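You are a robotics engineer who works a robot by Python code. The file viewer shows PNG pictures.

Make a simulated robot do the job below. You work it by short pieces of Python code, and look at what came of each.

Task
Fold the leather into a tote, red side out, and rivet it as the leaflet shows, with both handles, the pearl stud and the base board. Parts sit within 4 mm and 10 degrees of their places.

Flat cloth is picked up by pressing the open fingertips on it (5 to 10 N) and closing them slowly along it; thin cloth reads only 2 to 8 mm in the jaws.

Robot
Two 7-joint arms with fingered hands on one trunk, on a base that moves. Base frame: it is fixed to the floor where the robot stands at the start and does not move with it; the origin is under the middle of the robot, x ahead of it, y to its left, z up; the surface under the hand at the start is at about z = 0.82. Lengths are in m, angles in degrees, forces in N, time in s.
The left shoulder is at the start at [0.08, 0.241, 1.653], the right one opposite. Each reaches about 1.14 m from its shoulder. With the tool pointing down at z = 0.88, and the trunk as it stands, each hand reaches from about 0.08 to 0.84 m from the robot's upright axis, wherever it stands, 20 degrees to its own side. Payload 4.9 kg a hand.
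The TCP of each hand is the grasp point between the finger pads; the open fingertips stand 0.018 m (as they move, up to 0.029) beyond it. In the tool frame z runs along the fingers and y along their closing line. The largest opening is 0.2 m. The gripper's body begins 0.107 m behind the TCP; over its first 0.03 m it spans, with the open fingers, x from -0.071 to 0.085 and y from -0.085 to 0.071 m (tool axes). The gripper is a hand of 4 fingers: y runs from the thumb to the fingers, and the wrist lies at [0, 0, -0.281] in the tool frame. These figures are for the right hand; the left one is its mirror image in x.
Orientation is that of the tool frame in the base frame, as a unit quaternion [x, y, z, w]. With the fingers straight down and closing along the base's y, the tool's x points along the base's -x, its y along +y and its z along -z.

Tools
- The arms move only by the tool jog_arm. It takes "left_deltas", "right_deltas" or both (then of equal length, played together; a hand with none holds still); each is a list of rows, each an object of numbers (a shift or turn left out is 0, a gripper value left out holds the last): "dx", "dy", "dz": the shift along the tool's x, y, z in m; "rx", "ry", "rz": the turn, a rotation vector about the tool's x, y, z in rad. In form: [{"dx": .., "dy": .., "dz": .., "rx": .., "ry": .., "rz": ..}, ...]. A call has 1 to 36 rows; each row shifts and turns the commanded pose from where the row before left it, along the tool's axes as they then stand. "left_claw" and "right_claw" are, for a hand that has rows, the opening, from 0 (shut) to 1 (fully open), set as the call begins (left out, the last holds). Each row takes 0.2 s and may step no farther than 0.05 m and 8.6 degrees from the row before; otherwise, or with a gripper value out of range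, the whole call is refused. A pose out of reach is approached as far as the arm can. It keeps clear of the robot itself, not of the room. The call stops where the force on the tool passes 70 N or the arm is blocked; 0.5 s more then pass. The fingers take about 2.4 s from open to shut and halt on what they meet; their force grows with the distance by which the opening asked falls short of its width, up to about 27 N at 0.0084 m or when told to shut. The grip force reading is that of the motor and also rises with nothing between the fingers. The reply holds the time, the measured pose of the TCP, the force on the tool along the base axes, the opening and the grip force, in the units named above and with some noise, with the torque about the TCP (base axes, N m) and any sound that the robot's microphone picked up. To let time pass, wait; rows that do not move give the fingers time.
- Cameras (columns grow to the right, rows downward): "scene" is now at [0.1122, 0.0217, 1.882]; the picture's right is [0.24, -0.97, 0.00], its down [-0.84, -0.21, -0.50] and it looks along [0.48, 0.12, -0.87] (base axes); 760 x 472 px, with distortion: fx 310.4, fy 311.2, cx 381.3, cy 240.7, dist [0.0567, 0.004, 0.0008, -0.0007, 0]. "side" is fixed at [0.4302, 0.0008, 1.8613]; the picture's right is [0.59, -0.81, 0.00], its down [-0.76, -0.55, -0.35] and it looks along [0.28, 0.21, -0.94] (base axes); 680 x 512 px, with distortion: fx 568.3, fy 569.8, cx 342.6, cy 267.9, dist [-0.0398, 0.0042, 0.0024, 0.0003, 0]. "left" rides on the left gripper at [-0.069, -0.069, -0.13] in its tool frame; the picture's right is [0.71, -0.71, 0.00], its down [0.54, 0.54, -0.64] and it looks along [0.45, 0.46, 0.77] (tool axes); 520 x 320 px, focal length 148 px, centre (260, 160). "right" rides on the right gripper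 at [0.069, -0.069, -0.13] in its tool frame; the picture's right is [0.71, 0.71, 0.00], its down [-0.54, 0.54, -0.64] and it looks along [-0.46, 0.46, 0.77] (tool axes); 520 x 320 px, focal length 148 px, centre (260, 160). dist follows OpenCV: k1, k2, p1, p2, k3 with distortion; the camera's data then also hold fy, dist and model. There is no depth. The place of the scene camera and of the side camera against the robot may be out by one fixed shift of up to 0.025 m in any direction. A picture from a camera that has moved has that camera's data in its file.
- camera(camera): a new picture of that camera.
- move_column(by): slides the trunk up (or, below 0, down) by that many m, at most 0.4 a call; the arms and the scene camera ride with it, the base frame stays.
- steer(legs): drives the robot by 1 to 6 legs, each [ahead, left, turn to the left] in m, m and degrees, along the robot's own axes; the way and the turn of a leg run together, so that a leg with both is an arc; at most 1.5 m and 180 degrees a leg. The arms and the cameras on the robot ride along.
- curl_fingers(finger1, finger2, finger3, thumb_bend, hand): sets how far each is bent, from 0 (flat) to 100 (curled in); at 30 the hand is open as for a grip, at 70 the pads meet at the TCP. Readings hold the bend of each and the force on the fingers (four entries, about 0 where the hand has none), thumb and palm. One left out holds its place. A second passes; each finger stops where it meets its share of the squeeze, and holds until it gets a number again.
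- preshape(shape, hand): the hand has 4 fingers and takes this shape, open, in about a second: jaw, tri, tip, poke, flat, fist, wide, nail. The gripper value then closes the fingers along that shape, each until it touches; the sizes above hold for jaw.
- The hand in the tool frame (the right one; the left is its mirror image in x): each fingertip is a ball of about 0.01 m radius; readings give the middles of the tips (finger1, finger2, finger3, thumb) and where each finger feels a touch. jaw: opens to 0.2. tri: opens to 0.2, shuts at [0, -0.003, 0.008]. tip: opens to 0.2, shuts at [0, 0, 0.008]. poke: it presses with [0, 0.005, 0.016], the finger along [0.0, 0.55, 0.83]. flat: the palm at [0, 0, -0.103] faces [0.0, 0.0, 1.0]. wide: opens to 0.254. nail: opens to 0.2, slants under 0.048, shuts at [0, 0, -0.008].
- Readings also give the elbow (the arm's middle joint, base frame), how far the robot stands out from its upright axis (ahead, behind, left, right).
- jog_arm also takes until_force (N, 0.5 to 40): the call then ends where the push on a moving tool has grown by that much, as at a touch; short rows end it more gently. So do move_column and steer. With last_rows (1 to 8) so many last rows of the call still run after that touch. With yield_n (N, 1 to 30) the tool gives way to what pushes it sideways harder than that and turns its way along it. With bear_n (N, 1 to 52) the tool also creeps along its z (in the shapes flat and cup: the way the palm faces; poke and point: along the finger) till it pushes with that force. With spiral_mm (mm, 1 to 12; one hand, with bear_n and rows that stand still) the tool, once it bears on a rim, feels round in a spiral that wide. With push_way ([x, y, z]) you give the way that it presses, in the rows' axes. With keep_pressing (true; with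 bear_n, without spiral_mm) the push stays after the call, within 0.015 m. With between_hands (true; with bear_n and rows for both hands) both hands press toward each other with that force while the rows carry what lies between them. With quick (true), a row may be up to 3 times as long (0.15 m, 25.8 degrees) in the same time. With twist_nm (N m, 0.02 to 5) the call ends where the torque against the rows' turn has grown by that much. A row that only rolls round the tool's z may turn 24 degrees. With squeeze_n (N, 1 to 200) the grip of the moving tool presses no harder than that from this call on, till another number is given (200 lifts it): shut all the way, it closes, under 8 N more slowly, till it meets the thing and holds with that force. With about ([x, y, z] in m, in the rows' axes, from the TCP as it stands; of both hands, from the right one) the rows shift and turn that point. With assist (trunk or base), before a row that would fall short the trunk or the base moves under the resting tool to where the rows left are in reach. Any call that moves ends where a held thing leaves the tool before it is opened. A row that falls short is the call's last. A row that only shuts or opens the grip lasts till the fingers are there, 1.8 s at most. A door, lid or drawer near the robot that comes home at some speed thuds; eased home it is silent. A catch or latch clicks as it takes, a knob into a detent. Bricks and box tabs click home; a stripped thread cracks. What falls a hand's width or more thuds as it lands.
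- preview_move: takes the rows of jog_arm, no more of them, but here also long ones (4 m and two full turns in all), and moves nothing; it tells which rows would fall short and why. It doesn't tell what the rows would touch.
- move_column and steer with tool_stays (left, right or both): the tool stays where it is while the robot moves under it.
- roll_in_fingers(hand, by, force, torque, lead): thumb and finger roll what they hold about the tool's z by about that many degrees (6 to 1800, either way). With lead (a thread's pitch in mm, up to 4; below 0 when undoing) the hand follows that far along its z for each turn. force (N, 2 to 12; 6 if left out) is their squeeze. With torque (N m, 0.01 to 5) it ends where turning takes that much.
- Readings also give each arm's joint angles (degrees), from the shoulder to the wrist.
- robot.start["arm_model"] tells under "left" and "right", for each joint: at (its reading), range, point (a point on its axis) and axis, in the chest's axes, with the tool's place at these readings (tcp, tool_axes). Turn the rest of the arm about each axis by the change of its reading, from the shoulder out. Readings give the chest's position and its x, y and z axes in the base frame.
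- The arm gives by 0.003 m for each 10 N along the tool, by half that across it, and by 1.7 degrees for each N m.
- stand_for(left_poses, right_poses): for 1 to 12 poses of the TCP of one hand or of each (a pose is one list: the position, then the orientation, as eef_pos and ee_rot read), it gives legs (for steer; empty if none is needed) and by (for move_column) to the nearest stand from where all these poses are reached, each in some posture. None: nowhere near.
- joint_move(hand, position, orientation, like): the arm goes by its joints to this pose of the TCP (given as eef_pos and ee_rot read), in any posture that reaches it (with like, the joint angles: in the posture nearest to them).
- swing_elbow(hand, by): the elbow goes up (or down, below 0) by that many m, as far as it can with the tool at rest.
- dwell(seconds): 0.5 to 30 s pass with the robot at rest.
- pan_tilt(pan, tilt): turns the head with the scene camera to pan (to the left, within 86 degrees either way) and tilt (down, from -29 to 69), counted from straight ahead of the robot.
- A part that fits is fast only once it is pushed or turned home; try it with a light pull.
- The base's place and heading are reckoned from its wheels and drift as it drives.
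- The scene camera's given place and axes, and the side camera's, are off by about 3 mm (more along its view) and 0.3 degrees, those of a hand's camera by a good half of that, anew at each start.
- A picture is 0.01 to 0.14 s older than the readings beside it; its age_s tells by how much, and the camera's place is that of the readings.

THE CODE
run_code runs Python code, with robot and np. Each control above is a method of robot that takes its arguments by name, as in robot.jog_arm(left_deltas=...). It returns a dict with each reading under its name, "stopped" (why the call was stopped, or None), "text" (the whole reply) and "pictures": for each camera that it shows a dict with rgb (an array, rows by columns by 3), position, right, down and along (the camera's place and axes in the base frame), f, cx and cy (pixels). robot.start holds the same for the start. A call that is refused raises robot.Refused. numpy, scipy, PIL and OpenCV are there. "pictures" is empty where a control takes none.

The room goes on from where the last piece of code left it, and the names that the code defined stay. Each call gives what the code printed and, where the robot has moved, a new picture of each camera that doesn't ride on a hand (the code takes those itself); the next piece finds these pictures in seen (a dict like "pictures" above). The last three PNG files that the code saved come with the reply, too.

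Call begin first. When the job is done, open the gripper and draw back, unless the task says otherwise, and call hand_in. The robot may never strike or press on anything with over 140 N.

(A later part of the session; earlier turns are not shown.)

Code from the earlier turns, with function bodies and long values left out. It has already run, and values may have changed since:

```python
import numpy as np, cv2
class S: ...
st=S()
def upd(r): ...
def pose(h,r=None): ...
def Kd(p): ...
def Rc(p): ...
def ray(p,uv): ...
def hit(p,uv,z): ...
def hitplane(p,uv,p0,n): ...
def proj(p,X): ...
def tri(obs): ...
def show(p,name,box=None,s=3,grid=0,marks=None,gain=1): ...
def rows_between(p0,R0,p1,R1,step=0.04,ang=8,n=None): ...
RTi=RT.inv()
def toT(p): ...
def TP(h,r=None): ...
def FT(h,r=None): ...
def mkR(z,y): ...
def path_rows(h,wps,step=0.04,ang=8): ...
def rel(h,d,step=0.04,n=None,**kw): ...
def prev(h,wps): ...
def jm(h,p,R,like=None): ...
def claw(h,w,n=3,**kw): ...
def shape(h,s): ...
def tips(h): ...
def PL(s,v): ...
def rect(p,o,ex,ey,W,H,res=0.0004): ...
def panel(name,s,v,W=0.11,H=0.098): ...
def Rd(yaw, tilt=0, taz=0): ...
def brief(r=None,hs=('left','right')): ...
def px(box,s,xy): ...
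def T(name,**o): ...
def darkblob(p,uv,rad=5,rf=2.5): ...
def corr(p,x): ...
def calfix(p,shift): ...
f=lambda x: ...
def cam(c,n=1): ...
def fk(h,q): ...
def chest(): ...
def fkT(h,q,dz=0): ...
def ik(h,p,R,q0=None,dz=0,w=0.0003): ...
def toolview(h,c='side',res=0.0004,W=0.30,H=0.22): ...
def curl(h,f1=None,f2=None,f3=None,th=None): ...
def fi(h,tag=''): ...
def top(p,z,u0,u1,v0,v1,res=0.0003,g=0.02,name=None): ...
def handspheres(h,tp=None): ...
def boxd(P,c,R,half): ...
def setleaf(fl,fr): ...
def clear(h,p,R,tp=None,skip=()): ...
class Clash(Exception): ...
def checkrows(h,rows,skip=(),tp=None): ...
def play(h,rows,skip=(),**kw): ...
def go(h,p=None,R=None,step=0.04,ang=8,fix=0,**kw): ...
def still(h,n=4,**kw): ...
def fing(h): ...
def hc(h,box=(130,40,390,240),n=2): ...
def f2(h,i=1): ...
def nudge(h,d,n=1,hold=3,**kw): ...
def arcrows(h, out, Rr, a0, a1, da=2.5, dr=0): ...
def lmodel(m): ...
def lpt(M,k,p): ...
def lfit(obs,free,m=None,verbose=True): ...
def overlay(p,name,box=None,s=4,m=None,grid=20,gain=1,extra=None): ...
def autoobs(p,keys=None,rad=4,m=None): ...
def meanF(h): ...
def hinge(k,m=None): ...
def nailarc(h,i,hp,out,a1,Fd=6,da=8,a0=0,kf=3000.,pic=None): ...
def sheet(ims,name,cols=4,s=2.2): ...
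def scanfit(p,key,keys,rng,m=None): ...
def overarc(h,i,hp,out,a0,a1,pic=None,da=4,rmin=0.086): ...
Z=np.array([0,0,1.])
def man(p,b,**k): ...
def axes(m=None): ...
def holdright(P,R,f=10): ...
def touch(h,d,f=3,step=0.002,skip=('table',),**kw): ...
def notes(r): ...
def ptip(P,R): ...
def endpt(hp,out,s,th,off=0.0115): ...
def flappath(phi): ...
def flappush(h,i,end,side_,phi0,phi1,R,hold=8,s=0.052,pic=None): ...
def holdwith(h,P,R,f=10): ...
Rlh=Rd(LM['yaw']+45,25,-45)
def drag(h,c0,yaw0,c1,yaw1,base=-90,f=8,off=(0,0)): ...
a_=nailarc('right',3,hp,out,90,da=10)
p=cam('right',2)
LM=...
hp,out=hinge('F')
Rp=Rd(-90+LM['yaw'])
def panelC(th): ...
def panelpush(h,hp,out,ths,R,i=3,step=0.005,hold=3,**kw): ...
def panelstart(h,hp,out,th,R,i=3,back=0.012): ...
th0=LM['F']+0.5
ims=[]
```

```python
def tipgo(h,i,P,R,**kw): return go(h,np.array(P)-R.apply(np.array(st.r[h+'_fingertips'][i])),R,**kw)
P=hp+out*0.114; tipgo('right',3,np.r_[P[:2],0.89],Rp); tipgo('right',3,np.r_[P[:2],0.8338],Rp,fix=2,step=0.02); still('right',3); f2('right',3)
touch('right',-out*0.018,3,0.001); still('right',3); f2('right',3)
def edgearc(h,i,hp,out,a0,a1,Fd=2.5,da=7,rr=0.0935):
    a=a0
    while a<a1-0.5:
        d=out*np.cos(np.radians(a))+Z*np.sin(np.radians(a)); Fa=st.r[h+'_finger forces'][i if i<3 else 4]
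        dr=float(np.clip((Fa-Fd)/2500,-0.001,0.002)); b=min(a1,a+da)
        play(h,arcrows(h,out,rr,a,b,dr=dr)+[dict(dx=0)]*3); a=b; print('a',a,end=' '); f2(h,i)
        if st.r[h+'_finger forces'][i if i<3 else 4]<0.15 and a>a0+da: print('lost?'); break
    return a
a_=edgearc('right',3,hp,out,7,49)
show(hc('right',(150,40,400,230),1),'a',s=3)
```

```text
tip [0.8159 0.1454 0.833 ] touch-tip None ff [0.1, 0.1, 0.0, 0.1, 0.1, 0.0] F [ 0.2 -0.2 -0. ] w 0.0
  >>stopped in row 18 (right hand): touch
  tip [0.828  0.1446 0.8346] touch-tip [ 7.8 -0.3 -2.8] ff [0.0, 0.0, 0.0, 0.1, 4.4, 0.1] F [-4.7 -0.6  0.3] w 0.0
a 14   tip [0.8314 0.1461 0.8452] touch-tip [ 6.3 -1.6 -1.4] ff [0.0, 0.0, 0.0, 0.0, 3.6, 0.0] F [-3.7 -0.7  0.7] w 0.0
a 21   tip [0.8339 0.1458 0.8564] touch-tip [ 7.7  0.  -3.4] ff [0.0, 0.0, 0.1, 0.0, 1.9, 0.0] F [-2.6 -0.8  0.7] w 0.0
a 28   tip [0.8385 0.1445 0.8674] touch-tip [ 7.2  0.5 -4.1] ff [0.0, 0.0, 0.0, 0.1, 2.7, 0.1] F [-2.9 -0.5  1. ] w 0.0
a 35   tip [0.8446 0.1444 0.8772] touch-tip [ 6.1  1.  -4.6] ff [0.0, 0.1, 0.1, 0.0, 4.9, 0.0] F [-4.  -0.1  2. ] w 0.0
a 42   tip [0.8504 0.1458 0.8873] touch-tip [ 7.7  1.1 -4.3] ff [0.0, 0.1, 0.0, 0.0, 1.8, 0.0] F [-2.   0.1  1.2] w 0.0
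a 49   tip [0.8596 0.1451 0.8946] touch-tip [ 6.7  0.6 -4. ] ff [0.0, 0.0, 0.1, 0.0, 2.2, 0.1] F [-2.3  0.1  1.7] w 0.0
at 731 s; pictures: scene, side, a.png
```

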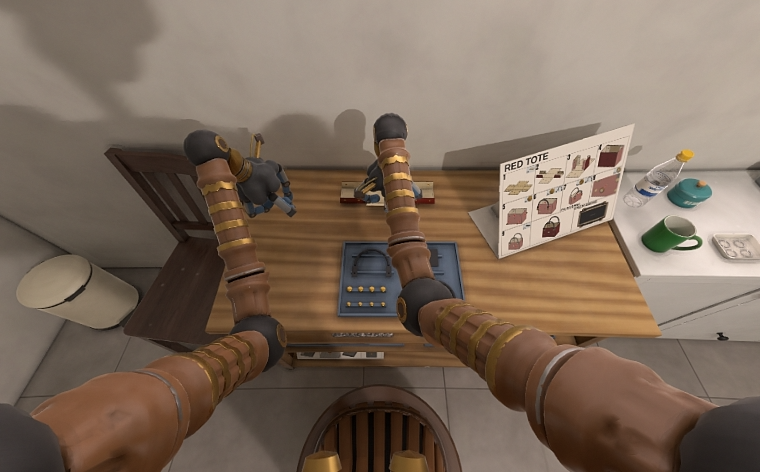

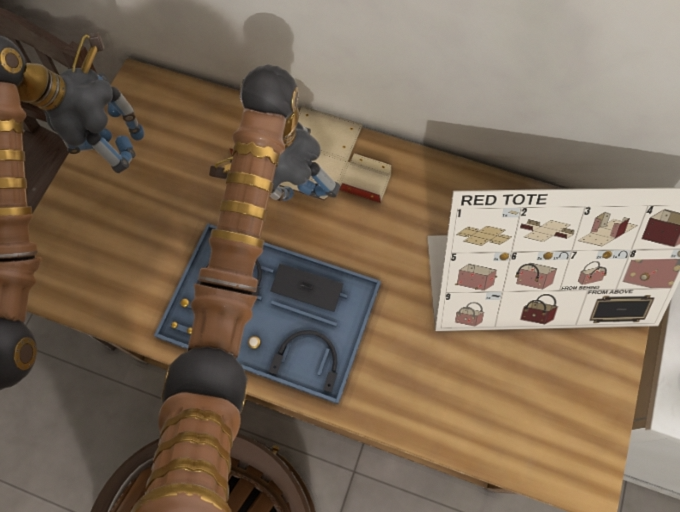

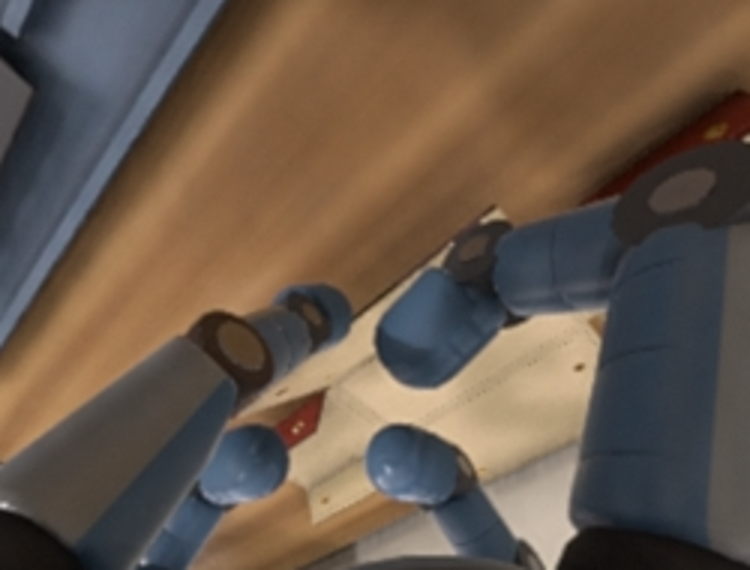

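```python
def edgearc(h,i,hp,out,a0,a1,Fd=2.5,da=7,rr=0.0935,brk=True,rmin=0.086):
    a=a0; tot=0
    while a<a1-0.5:
        Fa=st.r[h+'_finger forces'][i if i<3 else 4]
        dr=float(np.clip((Fa-Fd)/2000,-0.001,0.002)); 
        if rr+dr<rmin: dr=0
        b=min(a1,a+da)
        play(h,arcrows(h,out,rr,a,b,dr=dr)+[dict(dx=0)]*3); a=b; rr+=dr
        e=tips(h)[i]-out*0.0075-Z*0.004-hp; print('a %.0f meas %.1f r %.4f'%(a,np.degrees(np.arctan2(e@Z,e@out)),np.hypot(e@out,e@Z)),end=' '); f2(h,i)
        if brk and st.r[h+'_finger forces'][i if i<3 else 4]<0.15 and a>a0+da: print('lost?'); break
    return rr
rr=edgearc('right',3,hp,out,48,110,Fd=2.5,brk=False)
show(hc('right',(150,40,400,230),1),'a',s=3)
```

```text
a 55 meas 54.7 r 0.0911   tip [0.8687 0.1458 0.9006] touch-tip [ 6.8  0.2 -3. ] ff [0.0, 0.0, 0.1, 0.1, 3.3, 0.0] F [-2.   0.2  2.2] w 0.0
a 62 meas 62.1 r 0.0928   tip [0.8779 0.1438 0.9083] touch-tip [ 8.6  0.4 -3.6] ff [0.0, 0.1, 0.0, 0.0, 0.7, 0.1] F [-0.7  0.2  1. ] w 0.0
a 69 meas 68.2 r 0.0917   tip [0.8873 0.1451 0.9114] touch-tip [ 8.6  0.4 -1.3] ff [0.1, 0.1, 0.0, 0.0, 0.2, 0.0] F [-0.7 -0.2  0.2] w 0.0
a 76 meas 76.7 r 0.0907   tip [0.9004 0.1445 0.9145] touch-tip [ 8.9  0.4 -1.2] ff [0.0, 0.1, 0.1, 0.1, 0.4, 0.0] F [-0.2  0.3 -0.3] w 0.0
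a 83 meas 82.5 r 0.0895   tip [0.9096 0.1443 0.915 ] touch-tip [ 8.9 -0.1  0.4] ff [0.0, 0.0, 0.0, 0.0, 0.4, 0.1] F [-0.2  0.1  0.4] w 0.0
a 90 meas 90.7 r 0.0873   tip [0.9223 0.1453 0.9135] touch-tip [9.1 1.1 0.2] ff [0.1, 0.0, 0.0, 0.0, 0.3, 0.1] F [-0.6 -0.1  0.4] w 0.0
a 97 meas 97.5 r 0.0876   tip [0.9328 0.145  0.9131] touch-tip None ff [0.0, 0.1, 0.0, 0.0, 0.2, 0.0] F [0.  0.1 0.5] w 0.0
a 104 meas 104.4 r 0.0857   tip [0.9426 0.1431 0.9093] touch-tip None ff [0.1, 0.0, 0.0, 0.1, 0.2, 0.0] F [-0.2  0.3  0. ] w 0.0
a 110 meas 110.8 r 0.0846   tip [0.9513 0.1447 0.9053] touch-tip [ 9.  -0.6 -1.4] ff [0.0, 0.0, 0.1, 0.0, 0.3, 0.0] F [-0.1 -0.4  0. ] w 0.0
at 743 s; pictures: scene, side, a.png
```

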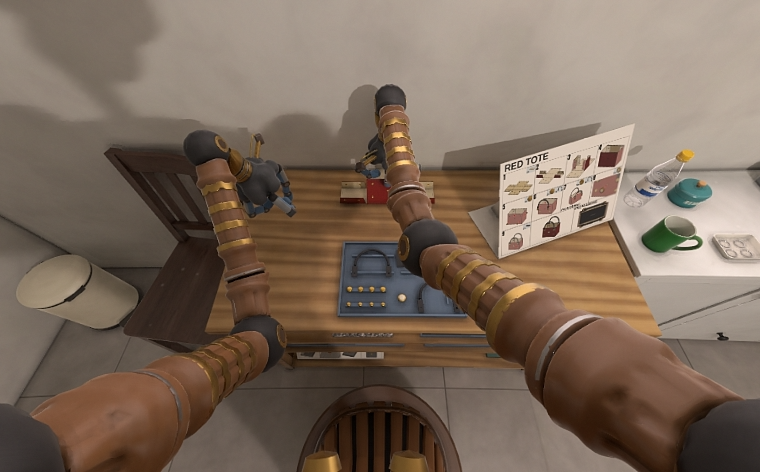

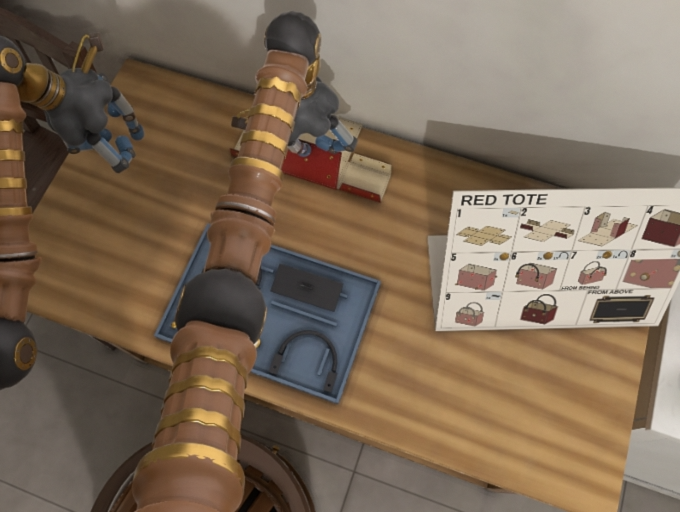

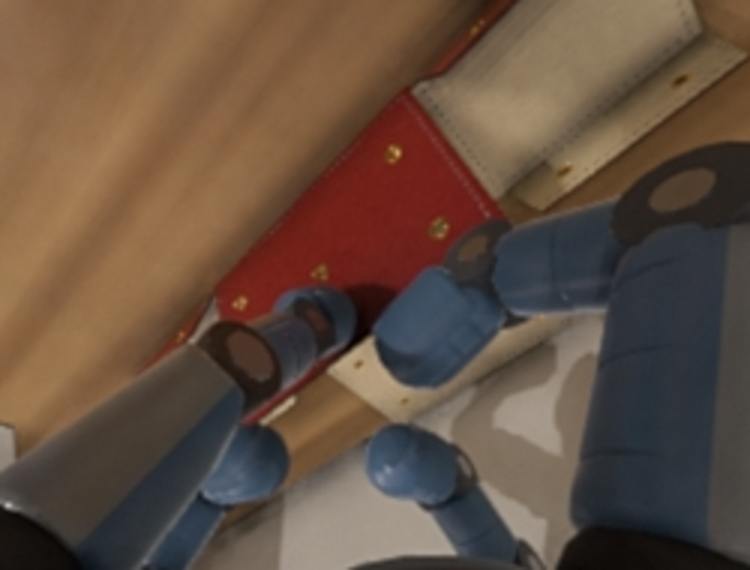

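```python
still('right',6)
play('right',arcrows('right',out,0.087,105,50,da=1.6)+[dict(dx=0)]*4)
rel('right',(-0.02,0,0.0)); rel('right',(0,0,0.07)); shape('right','jaw')
go('right',(0.90,0.14,0.97),Rd(-45)); upd(robot.dwell(seconds=2))
p=cam('right',2); m=dict(LM); m['F']=78; overlay(p,'a',(150,40,380,200),5,m=m)
```

```text
at 759 s; pictures: scene, side, a.png
```

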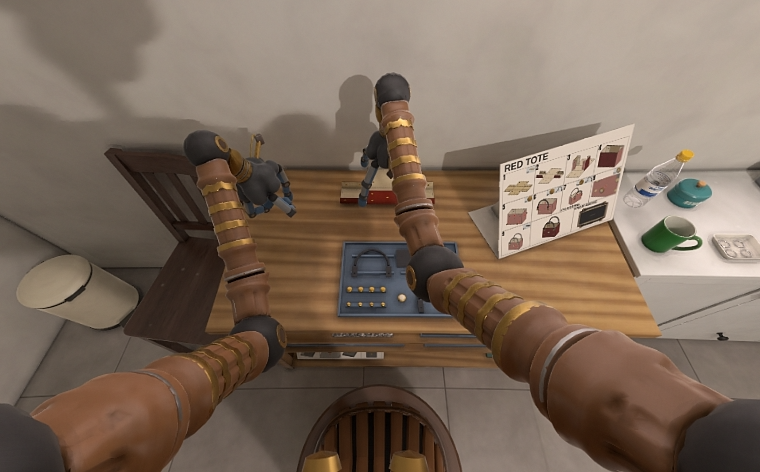

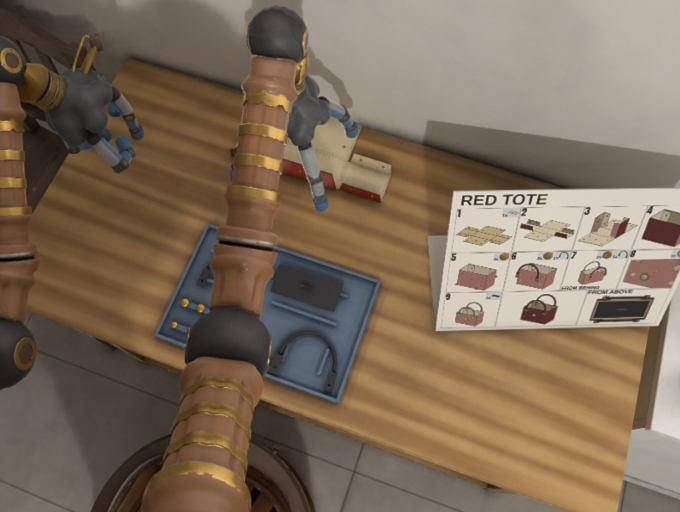

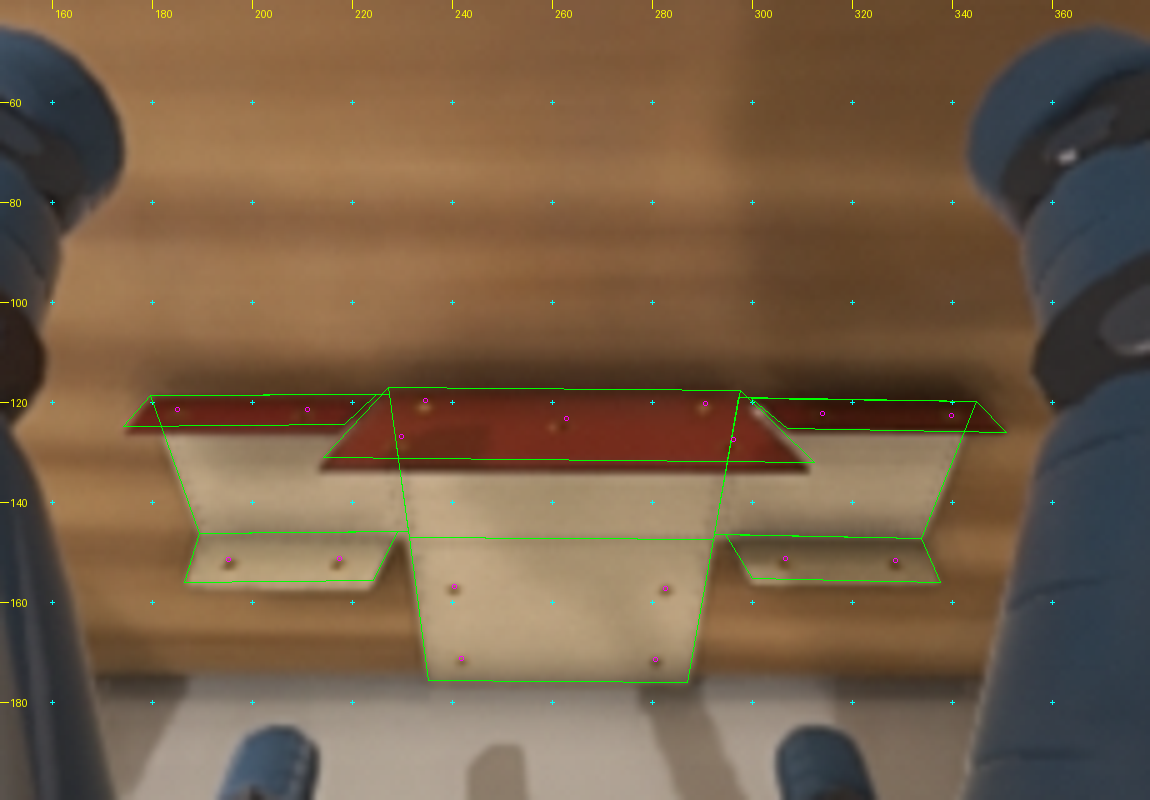

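```python
LM['F']=80
o,a,b=axes(); Rj=Rd(LM['yaw'])
c=o-a*0.008
go('right',[c[0],c[1],0.96],Rj,fix=1); go('right',[c[0],c[1],0.851],Rj,fix=1,step=0.02)
go('right',[0.895-0.026,c[1],0.851],Rd(0),step=0.003,ang=0.4,until_force=4); still('right',3); fing('right')
rel('right',(0.02,0,0),step=0.004); rel('right',(0,0,0.11))
go('right',(0.90,0.14,0.96),Rd(-45))
p=cam('right',2); m=dict(LM); m.update(u=0.895,yaw=0); overlay(p,'a',(150,20,380,180),5,m=m)
```

```text
Traceback (most recent call last):
  File "code79", line 6, in <module>
    go('right',[0.895-0.026,c[1],0.851],Rd(0),step=0.003,ang=0.4,until_force=4); still('right',3); fing('right')
    ~~^^^^^^^^^^^^^^^^^^^^^^^^^^^^^^^^^^^^^^^^^^^^^^^^^^^^^^^^^^^^^^^^^^^^^^^^^
Clash: right row 22/29: tray -0.0005 at [0.89   0.1445 0.8508]
at 764 s; pictures: scene, side
```

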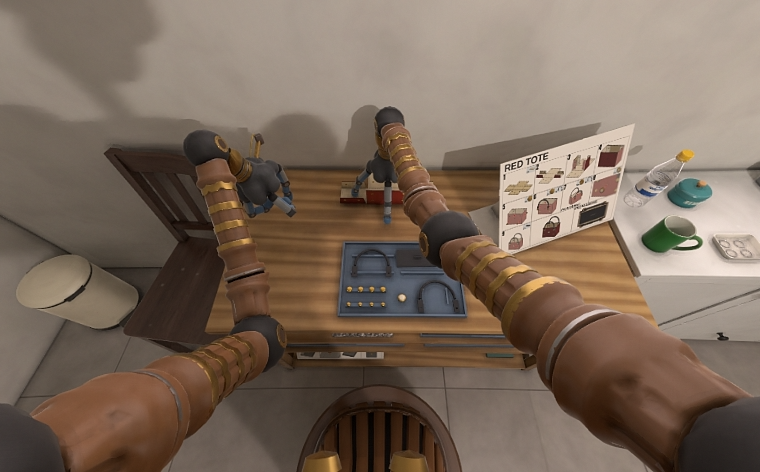

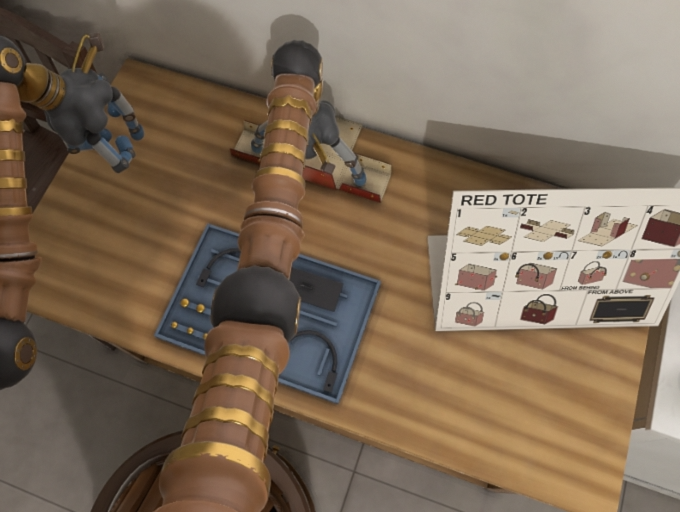

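```python
go('right',[0.894,c[1],0.851],Rd(0),step=0.003,ang=0.4,until_force=4); still('right',3); fing('right')
rel('right',(0.022,0,0),step=0.004); rel('right',(0,0,0.11))
go('right',(0.90,0.14,0.96),Rd(-45))
p=cam('right',2); m=dict(LM); m.update(u=0.92,yaw=0); overlay(p,'a',(150,20,380,180),5,m=m)
```

```text
ff [0.0, 0.4, 0.1, 0.1, 0.2, 0.0] w 0.1995 gf 0.0 meanF [0.6 0.3 0.3] p [0.8963 0.144  0.8519] tips [[0.8965, 0.2554, 0.8429], [0.8962, 0.0343, 0.8437]] touch [None, [0.8892, 0.2594, 0.8361], None, None]
at 774 s; pictures: scene, side, a.png
```

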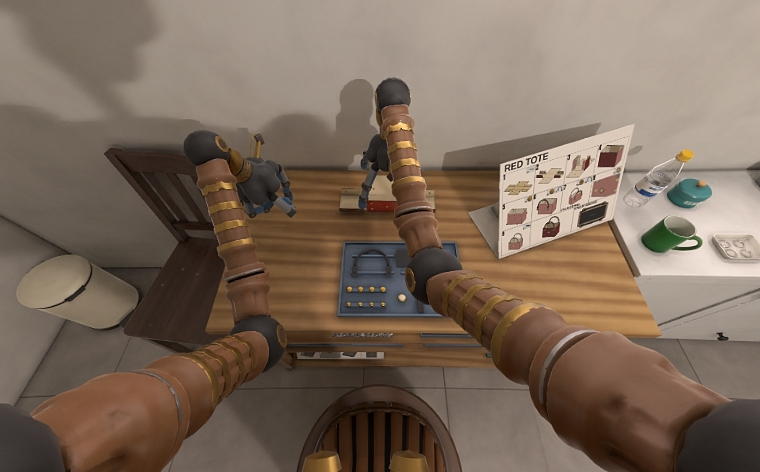

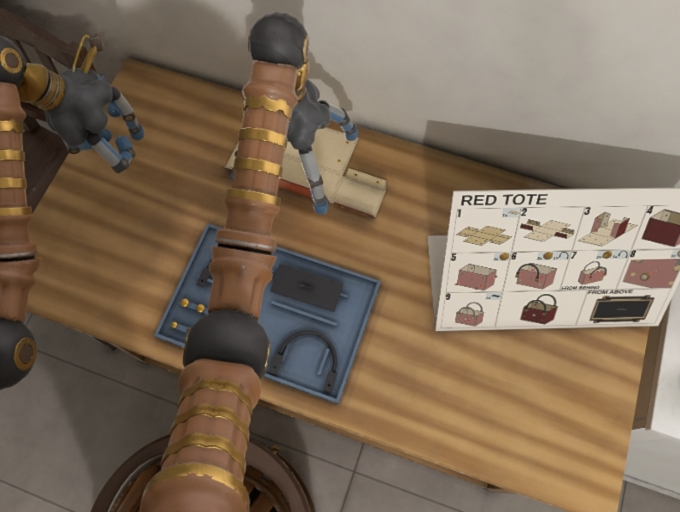

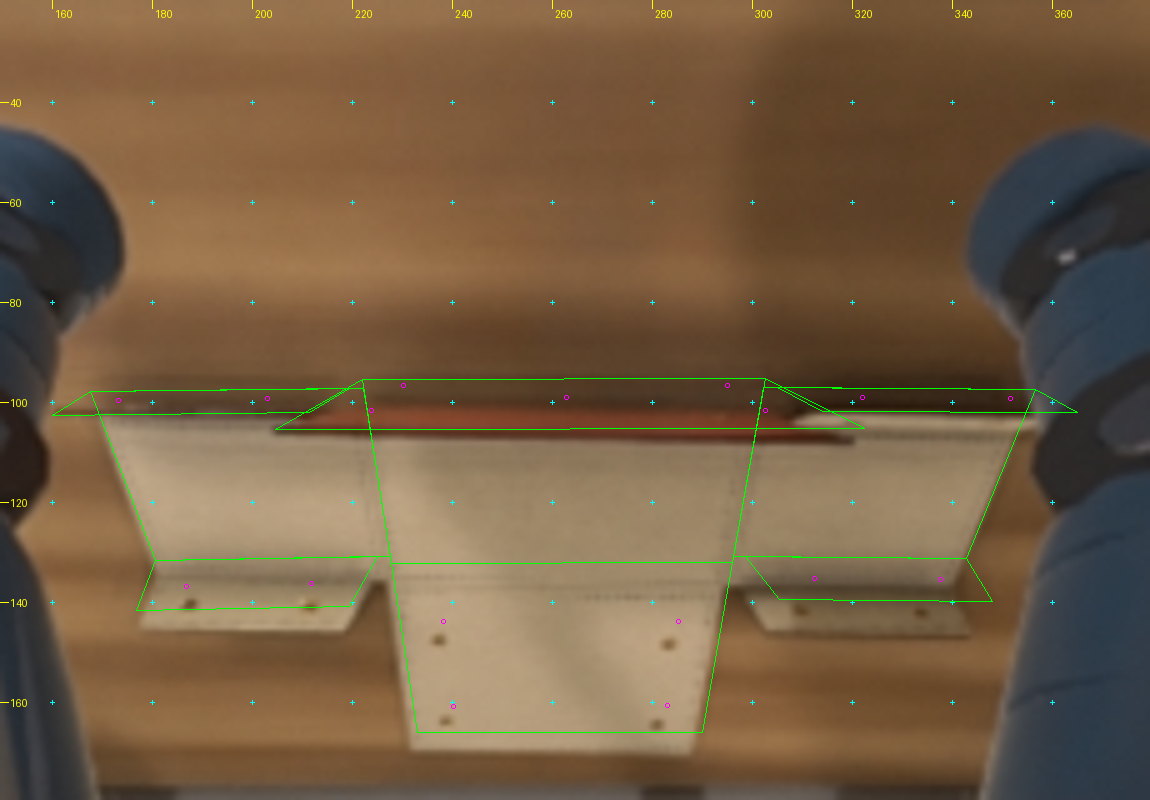

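```python
m=lfit(man(p,((150,20),5),B_LR=(438,640),B_LL=(669,644),B_UR=(446,721),B_UL=(657,725),F_cR=(273,432),F_cL=(854,441),RB_L=(310,607),RB_U=(190,604),LB_L=(800,611),LB_U=(921,613)),['u','v','yaw','F','RB','LB'],m=m); LM=m
go('right',(LM['u'],0.08,0.955),Rd(45)); p1=cam('right',2)
go('right',(LM['u'],0.18,0.955),Rd(-135)); p2=cam('right',2)
overlay(p1,'a',(170,0,350,180),5); overlay(p2,'b',(170,0,350,180),5)
```

```text
{'u': 0.9307, 'v': 0.1426, 'yaw': -1.0, 'F': 75.6, 'RB': 81.9, 'LB': 83.6} err [0.1 0.2 0.2 0.2 0.3 0.  0.3 0.8 0.1 0.1]
  >>right hand out of reach, approached as far as the arm can: row 12 (row 12: joint 7 at its end (1 is at the shoulder); short by 0.004 m and 6.0 degrees)
at 780 s; pictures: scene, side, a.png, b.png
```

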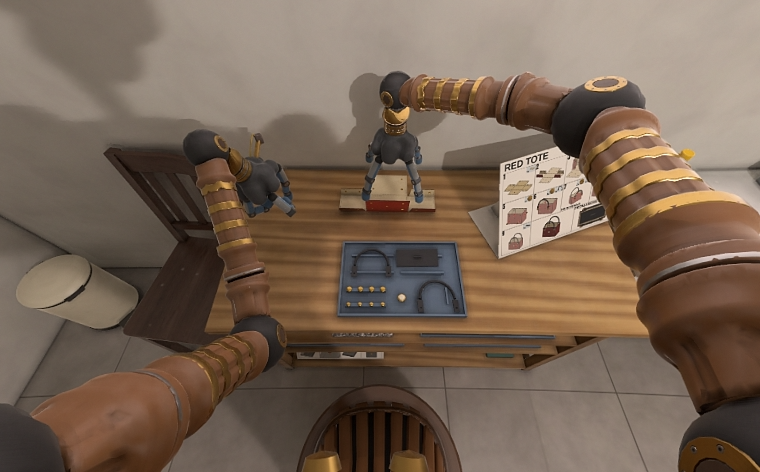

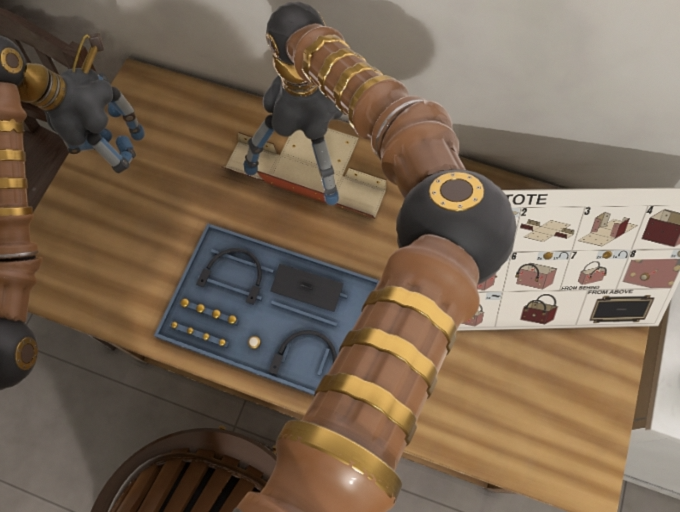

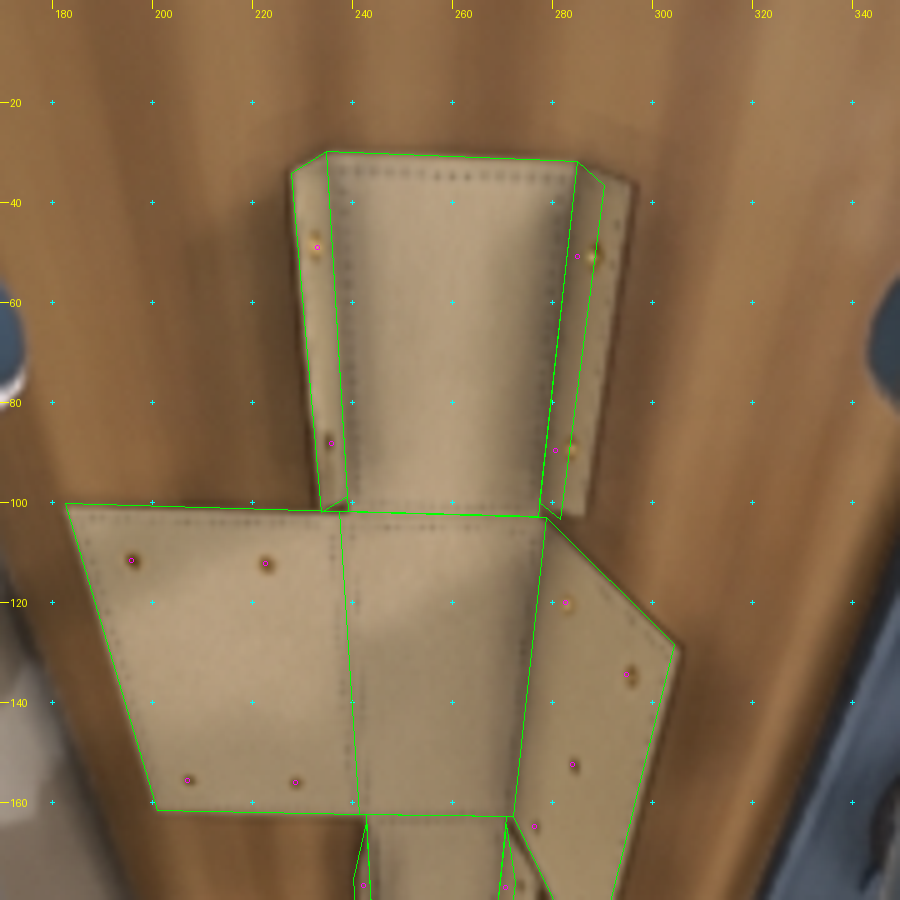

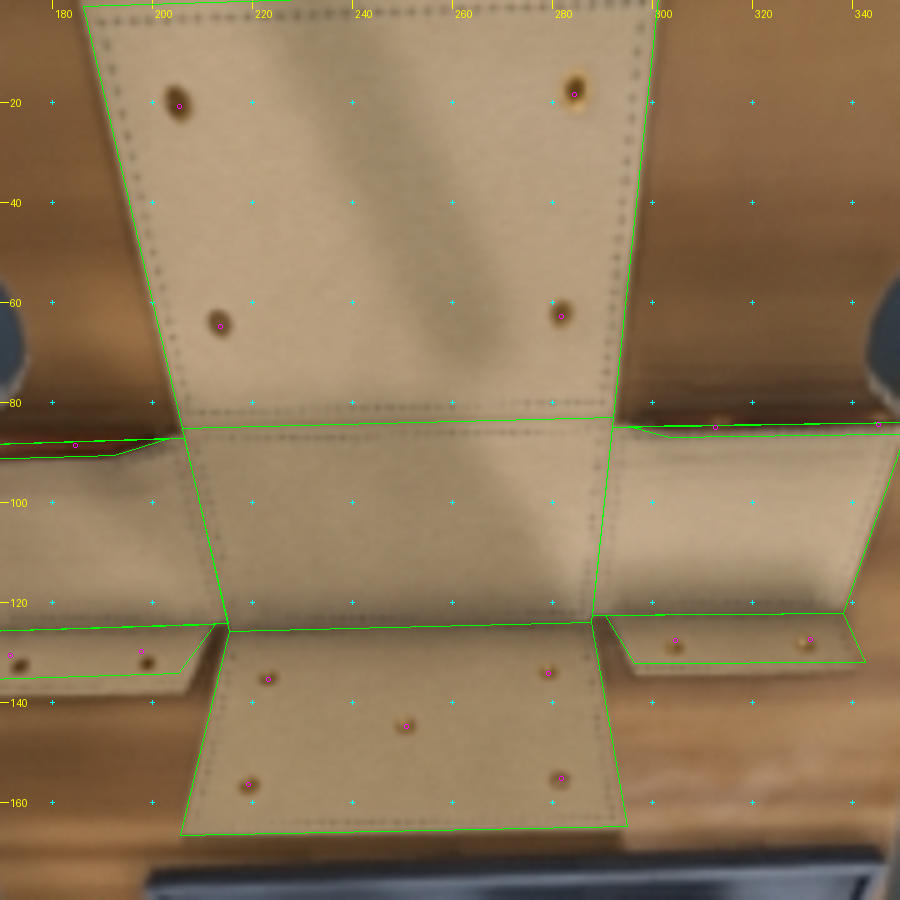

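```python
print(RTi.apply(st.r['right_elbow'])); brief(None,'right')
b_=((170,0),5)
LM=lfit(man(p1,b_,B_UR=(132,561),B_LR=(267,565),B_UL=(189,780),B_LL=(296,783),F_UR=(632,676),F_C=(574,765),RB_cU=(290,171),RF_cU=(639,182),RF_cL=(588,516),RF_U=(594,257),RB_U=(316,246))+man(p2,b_,LF_L=(148,663),LF_U=(20,666),B_LL=(220,324),B_UL=(178,103),B_LR=(561,312),B_UR=(575,88),F_UL=(249,785),F_UR=(560,779)),['u','v','yaw','F','RB','RF','LF'])
go('right',(0.88,0.14,0.97),Rd(60)); go('right',(0.85,0.1,0.97),Rd(-20)); brief(None,'right'); print(RTi.apply(st.r['right_elbow']))
q,e1,e2=ik('right',np.array([0.85,0.1,0.97]),Rd(-45)); print(q.round(),e1,e2)
```

```text
[ 0.645  -0.1503  1.3694]
t=780.3 stopped=None
 right p=[0.9298 0.1277 0.9558] z=[-0.    -0.004 -1.   ] y=[-0.74  -0.672  0.003] F=[ 0.4 -0.1 -0.6] w=0.1994 gf=0.1 ff=[0.1, 0.0, 0.0, 0.1, 0.0, 0.0] J=[  16   80 -106   64   88  -72 -171]
{'u': 0.9314, 'v': 0.1424, 'yaw': -0.8, 'F': 74.1, 'RB': 81.5, 'RF': 65.4, 'LF': 66.8} err [0.5 0.7 0.5 0.4 0.8 0.2 0.5 0.6 0.2 0.9 0.6 0.2 0.5 0.1 0.2 0.3 0.4 0.5 0.4]
t=785.4 stopped=None
 right p=[0.8496 0.099  0.9715] z=[ 0.008 -0.003 -1.   ] y=[0.338 0.941 0.   ] F=[-0.   0.3  0.3] w=0.1994 gf=0.1 ff=[0.0, 0.1, 0.0, 0.1, 0.1, 0.1] J=[  27   81 -105   86   81  -74   -8]
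[ 0.625  -0.2326  1.3741]
[ -42.   38.   41.   85.  -26. -113.  -48.] 3.242350805792108e-05 0.01026987852667658
at 785 s; pictures: scene, side
```

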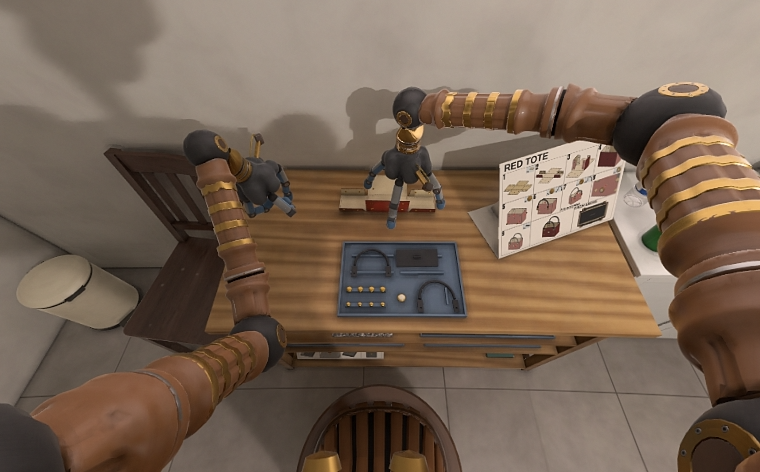

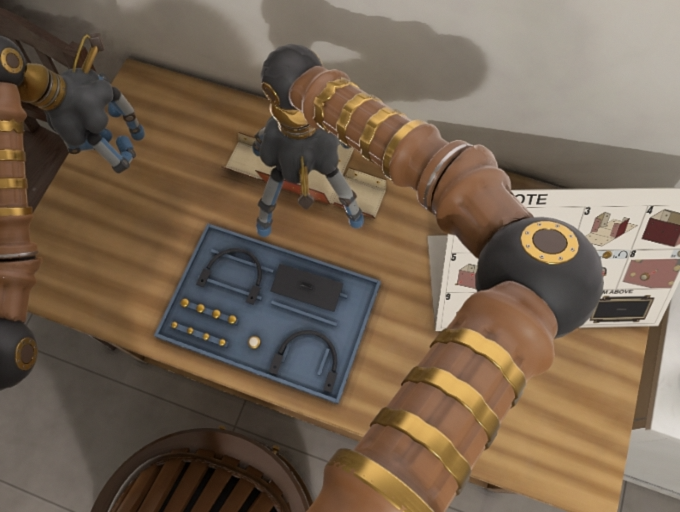

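```python
r=upd(robot.swing_elbow(hand='right',by=-0.25)); notes(r); brief(None,'right'); print(RTi.apply(st.r['right_elbow']))
o,a,b=axes()
go('left',(0.92,0.33,0.93),Rlh)
holdwith('left',o+b*0.135,Rd(LM['yaw']+45,25,-45),18)
hp,out=hinge('R'); c=hp+out*0.052; Rq=Rd(-90+LM['yaw'])
go('right',[0.90,0.03,0.97],Rq); shape('right','tip'); claw('right',0.125,n=8)
def flappush2(h,i,end,side_,phi0,phi1,R):
    return flappush(h,i,end,side_,phi0,phi1,R,hold=15,s=0.058)
pp1=flappush2('right',1,'R','B',78,130,Rq)
pp2=flappush2('right',3,'R','F',63,134,Rq)
go('right',[c[0],c[1],0.90],Rq,fix=1); still('right',8)
p=cam('right',2); m=dict(LM); m.update(RF=90,RB=90); overlay(p,'a',(150,40,370,220),5,m=m)
```

```text
t=788.3 stopped=None
 right p=[0.8497 0.099  0.9724] z=[ 0.004 -0.001 -1.   ] y=[0.338 0.941 0.   ] F=[-0.3 -0.  -0.3] w=0.1994 gf=0.0 ff=[0.0, 0.0, 0.1, 0.0, 0.1, 0.0] J=[  13   38  -44   86   28 -113  -35]
[ 0.5088 -0.1165  1.1282]
  >>stopped in row 8 (left hand): touch
  tip [0.9571 0.0159 0.8509] touch-tip [-8.9 -0.8 -4.8] ff [0.1, 0.6, 0.0, 0.0, 0.0, 0.0] F [ 0.5 -0.2  0.2] w 0.1253
  tip [0.9089 0.0145 0.851 ] touch-tip [ 7.1  0.6 -6.5] ff [0.0, 0.0, 0.0, 0.0, 0.6, 0.0] F [-0.9 -0.   0.2] w 0.1246
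at 829 s; pictures: scene, side, a.png
```

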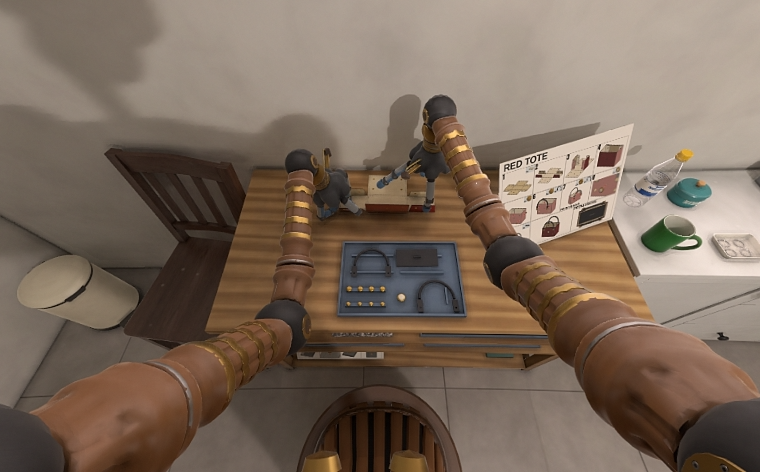

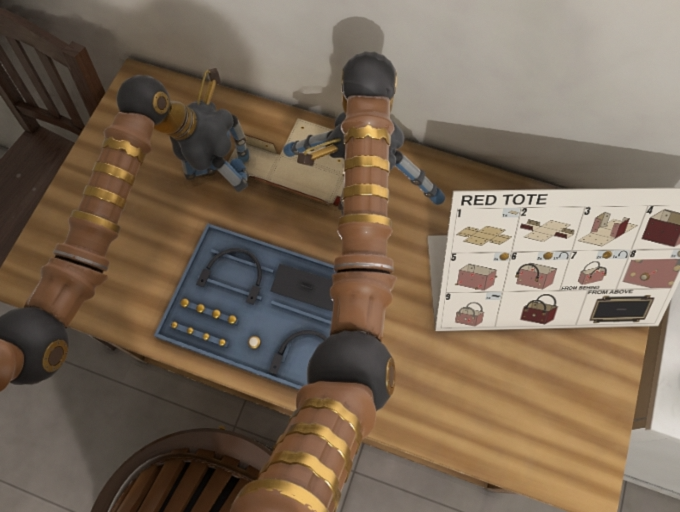

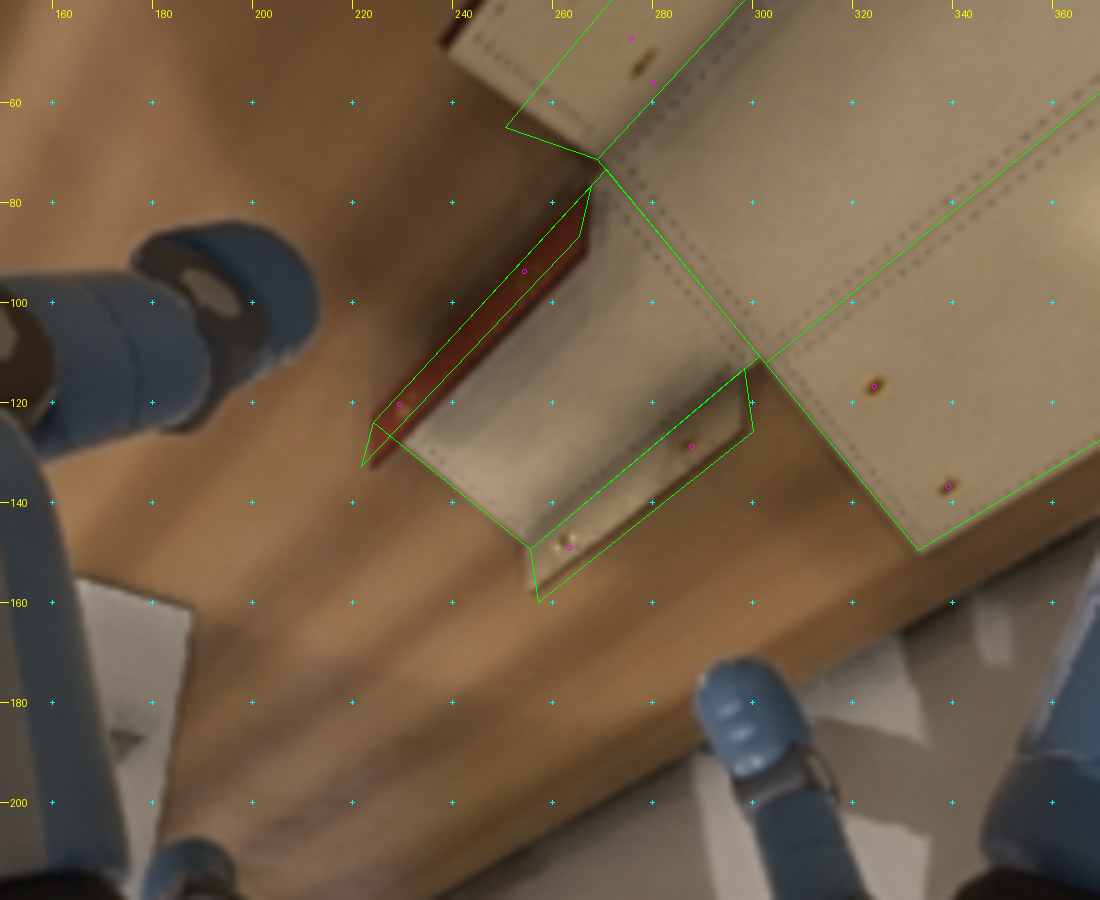

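```python
LM.update(RF=95,RB=95,F=60)
rel('right',(0,0,0.07)); shape('right','poke'); shape('right','poke')
rel('left',(0,0,0.06)); go('left',(0.92,0.30,0.97),Rd(-20)); 
go('right',(0.92,-0.02,0.95),Rd(-45,25,45))
holdwith('right',o-b*0.135,Rd(LM['yaw']-45,25,45),18)
hp,out=hinge('L'); c=hp+out*0.052
go('left',[0.93,0.28,0.96],Rq); shape('left','tip'); claw('left',0.125,n=8)
pp1=flappush2('left',1,'L','B',80,130,Rq)
pp2=flappush2('left',3,'L','F',64,132,Rq)
go('left',[c[0],c[1],0.90],Rq,fix=1); still('left',8)
p=cam('left',2); m=dict(LM); m.update(LF=93,LB=93); overlay(p,'a',(150,20,370,200),5,m=m)
```

```text
>>stopped in row 9 (right hand): touch
  tip [0.958  0.2723 0.8497] touch-tip [-6.9 -0.4 -4. ] ff [1.6, 0.7, 0.1, 0.1, 0.0, 0.0] F [ 2.4 -0.4  0.8] w 0.1256
  tip [0.9106 0.27   0.8495] touch-tip [ 7.2 -0.1 -5.7] ff [0.0, 0.0, 0.0, 0.0, 0.8, 0.0] F [-0.6  0.   0.3] w 0.1254
at 881 s; pictures: scene, side, a.png
```

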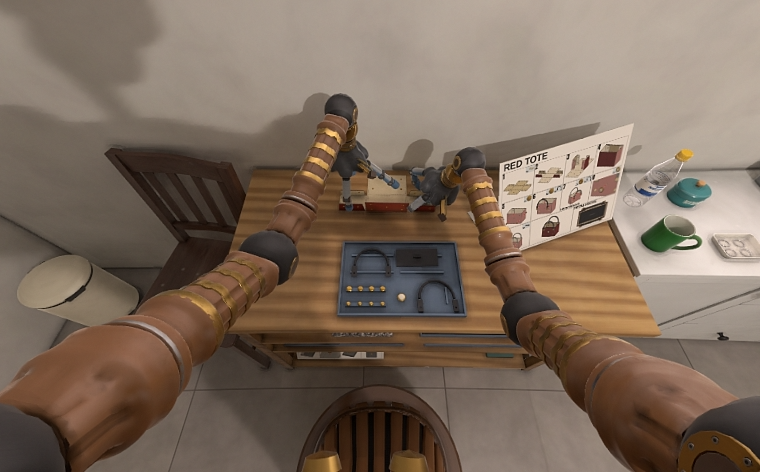

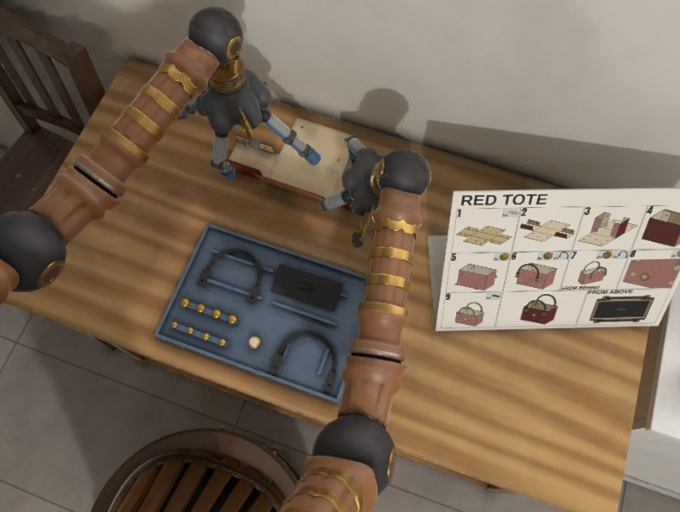

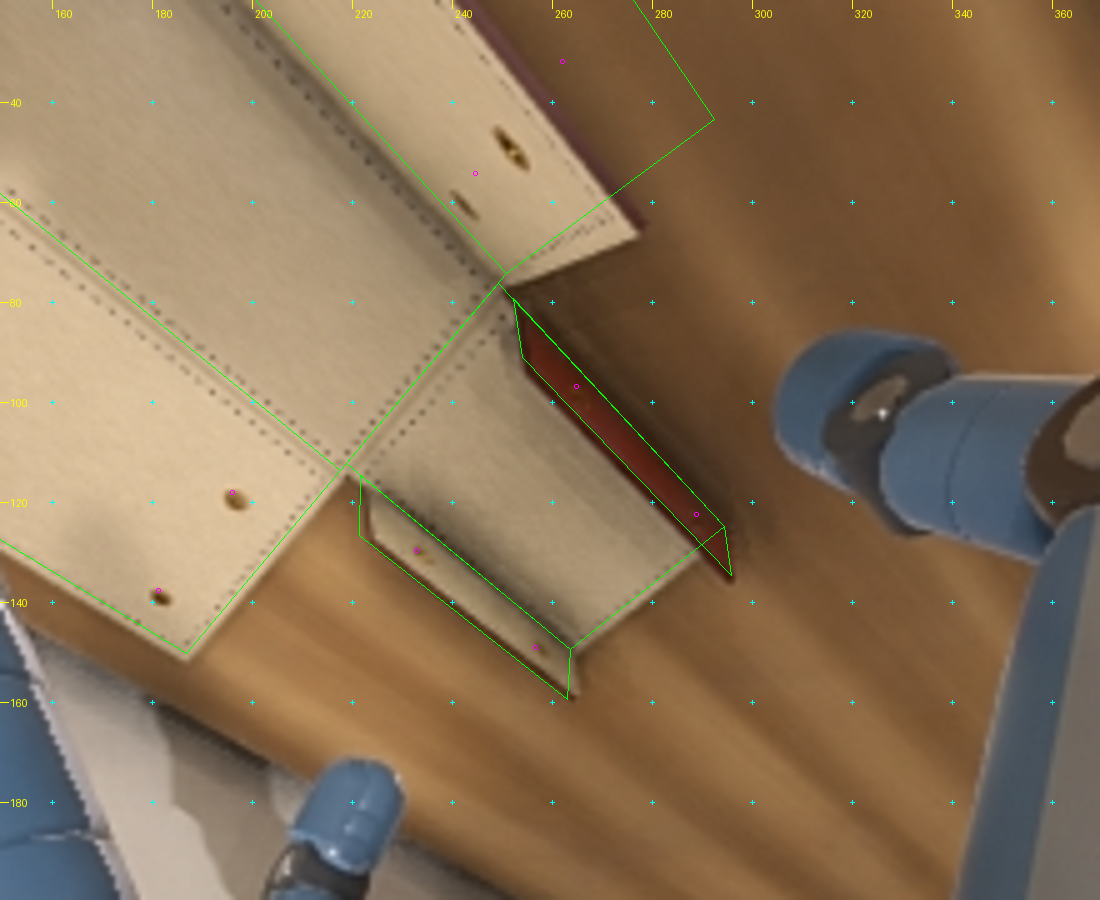

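```python
LM=lfit(man(p,((150,20),5),B_LL=(235,500),B_UL=(161,598),F_UL=(512,149),F_LL=(464,206),F_cL=(643,231),LB_cU=(575,697),LF_cU=(732,581),L_cB=(576,653)),['u','v','yaw','F','LB','LF'],m=m)
rel('left',(0,0,0.07)); shape('left','poke'); shape('left','poke')
hp,out=hinge('F'); o,a,b=axes(); hp=hp+b*0.025; Rp=Rd(-90+LM['yaw'])
def faceC(th,s=0.084):
    t=np.radians(th); return s*np.array([np.cos(t),np.sin(t)])+0.0105*np.array([np.sin(t),-np.cos(t)])
def facepush(h,hp,out,ths,R,i=3,step=0.005,hold=3,s=0.084,**kw):
    off=R.apply(np.array(st.r[h+'_fingertips'][i]))
    return play(h,path_rows(h,[(hp+out*faceC(t,s)[0]+Z*faceC(t,s)[1]-off,R) for t in ths],step=step)+[dict(dx=0)]*hold,**kw)
C=faceC(62); P=hp+out*C[0]+Z*C[1]
tipgo('left',3,P+Z*0.06,Rp); tipgo('left',3,P,Rp,fix=1,step=0.02)
facepush('left',hp,out,[70,80,90,100,110,119],Rp,hold=15); f2('left',3)
facepush('left',hp,out,[110,100,90,80,68],Rp,step=0.003)
rel('left',(0,0,0.06)); go('left',(0.93,0.30,0.97),Rd(-60))
rel('right',(0,0,0.06)); go('right',(0.92,0.0,0.96),Rq); shape('right','tip'); claw('right',0.03,n=12)
p=cam('right',2); m=dict(LM); m['F']=86; overlay(p,'a',(150,0,400,200),5,m=m)
```

```text
{'u': 0.933, 'v': 0.1451, 'yaw': -1.3, 'F': 280.4, 'LB': 99.2, 'LF': 92.4} err [ 0.4  0.1  0.9  4.  19.2  0.7  0.9  2. ]
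  tip [0.9292 0.1698 0.9043] touch-tip None ff [0.0, 0.0, 0.1, 0.0, 0.2, 0.0] F [-0.1  0.1  0.2] w 0.0
at 912 s; pictures: scene, side, a.png
```

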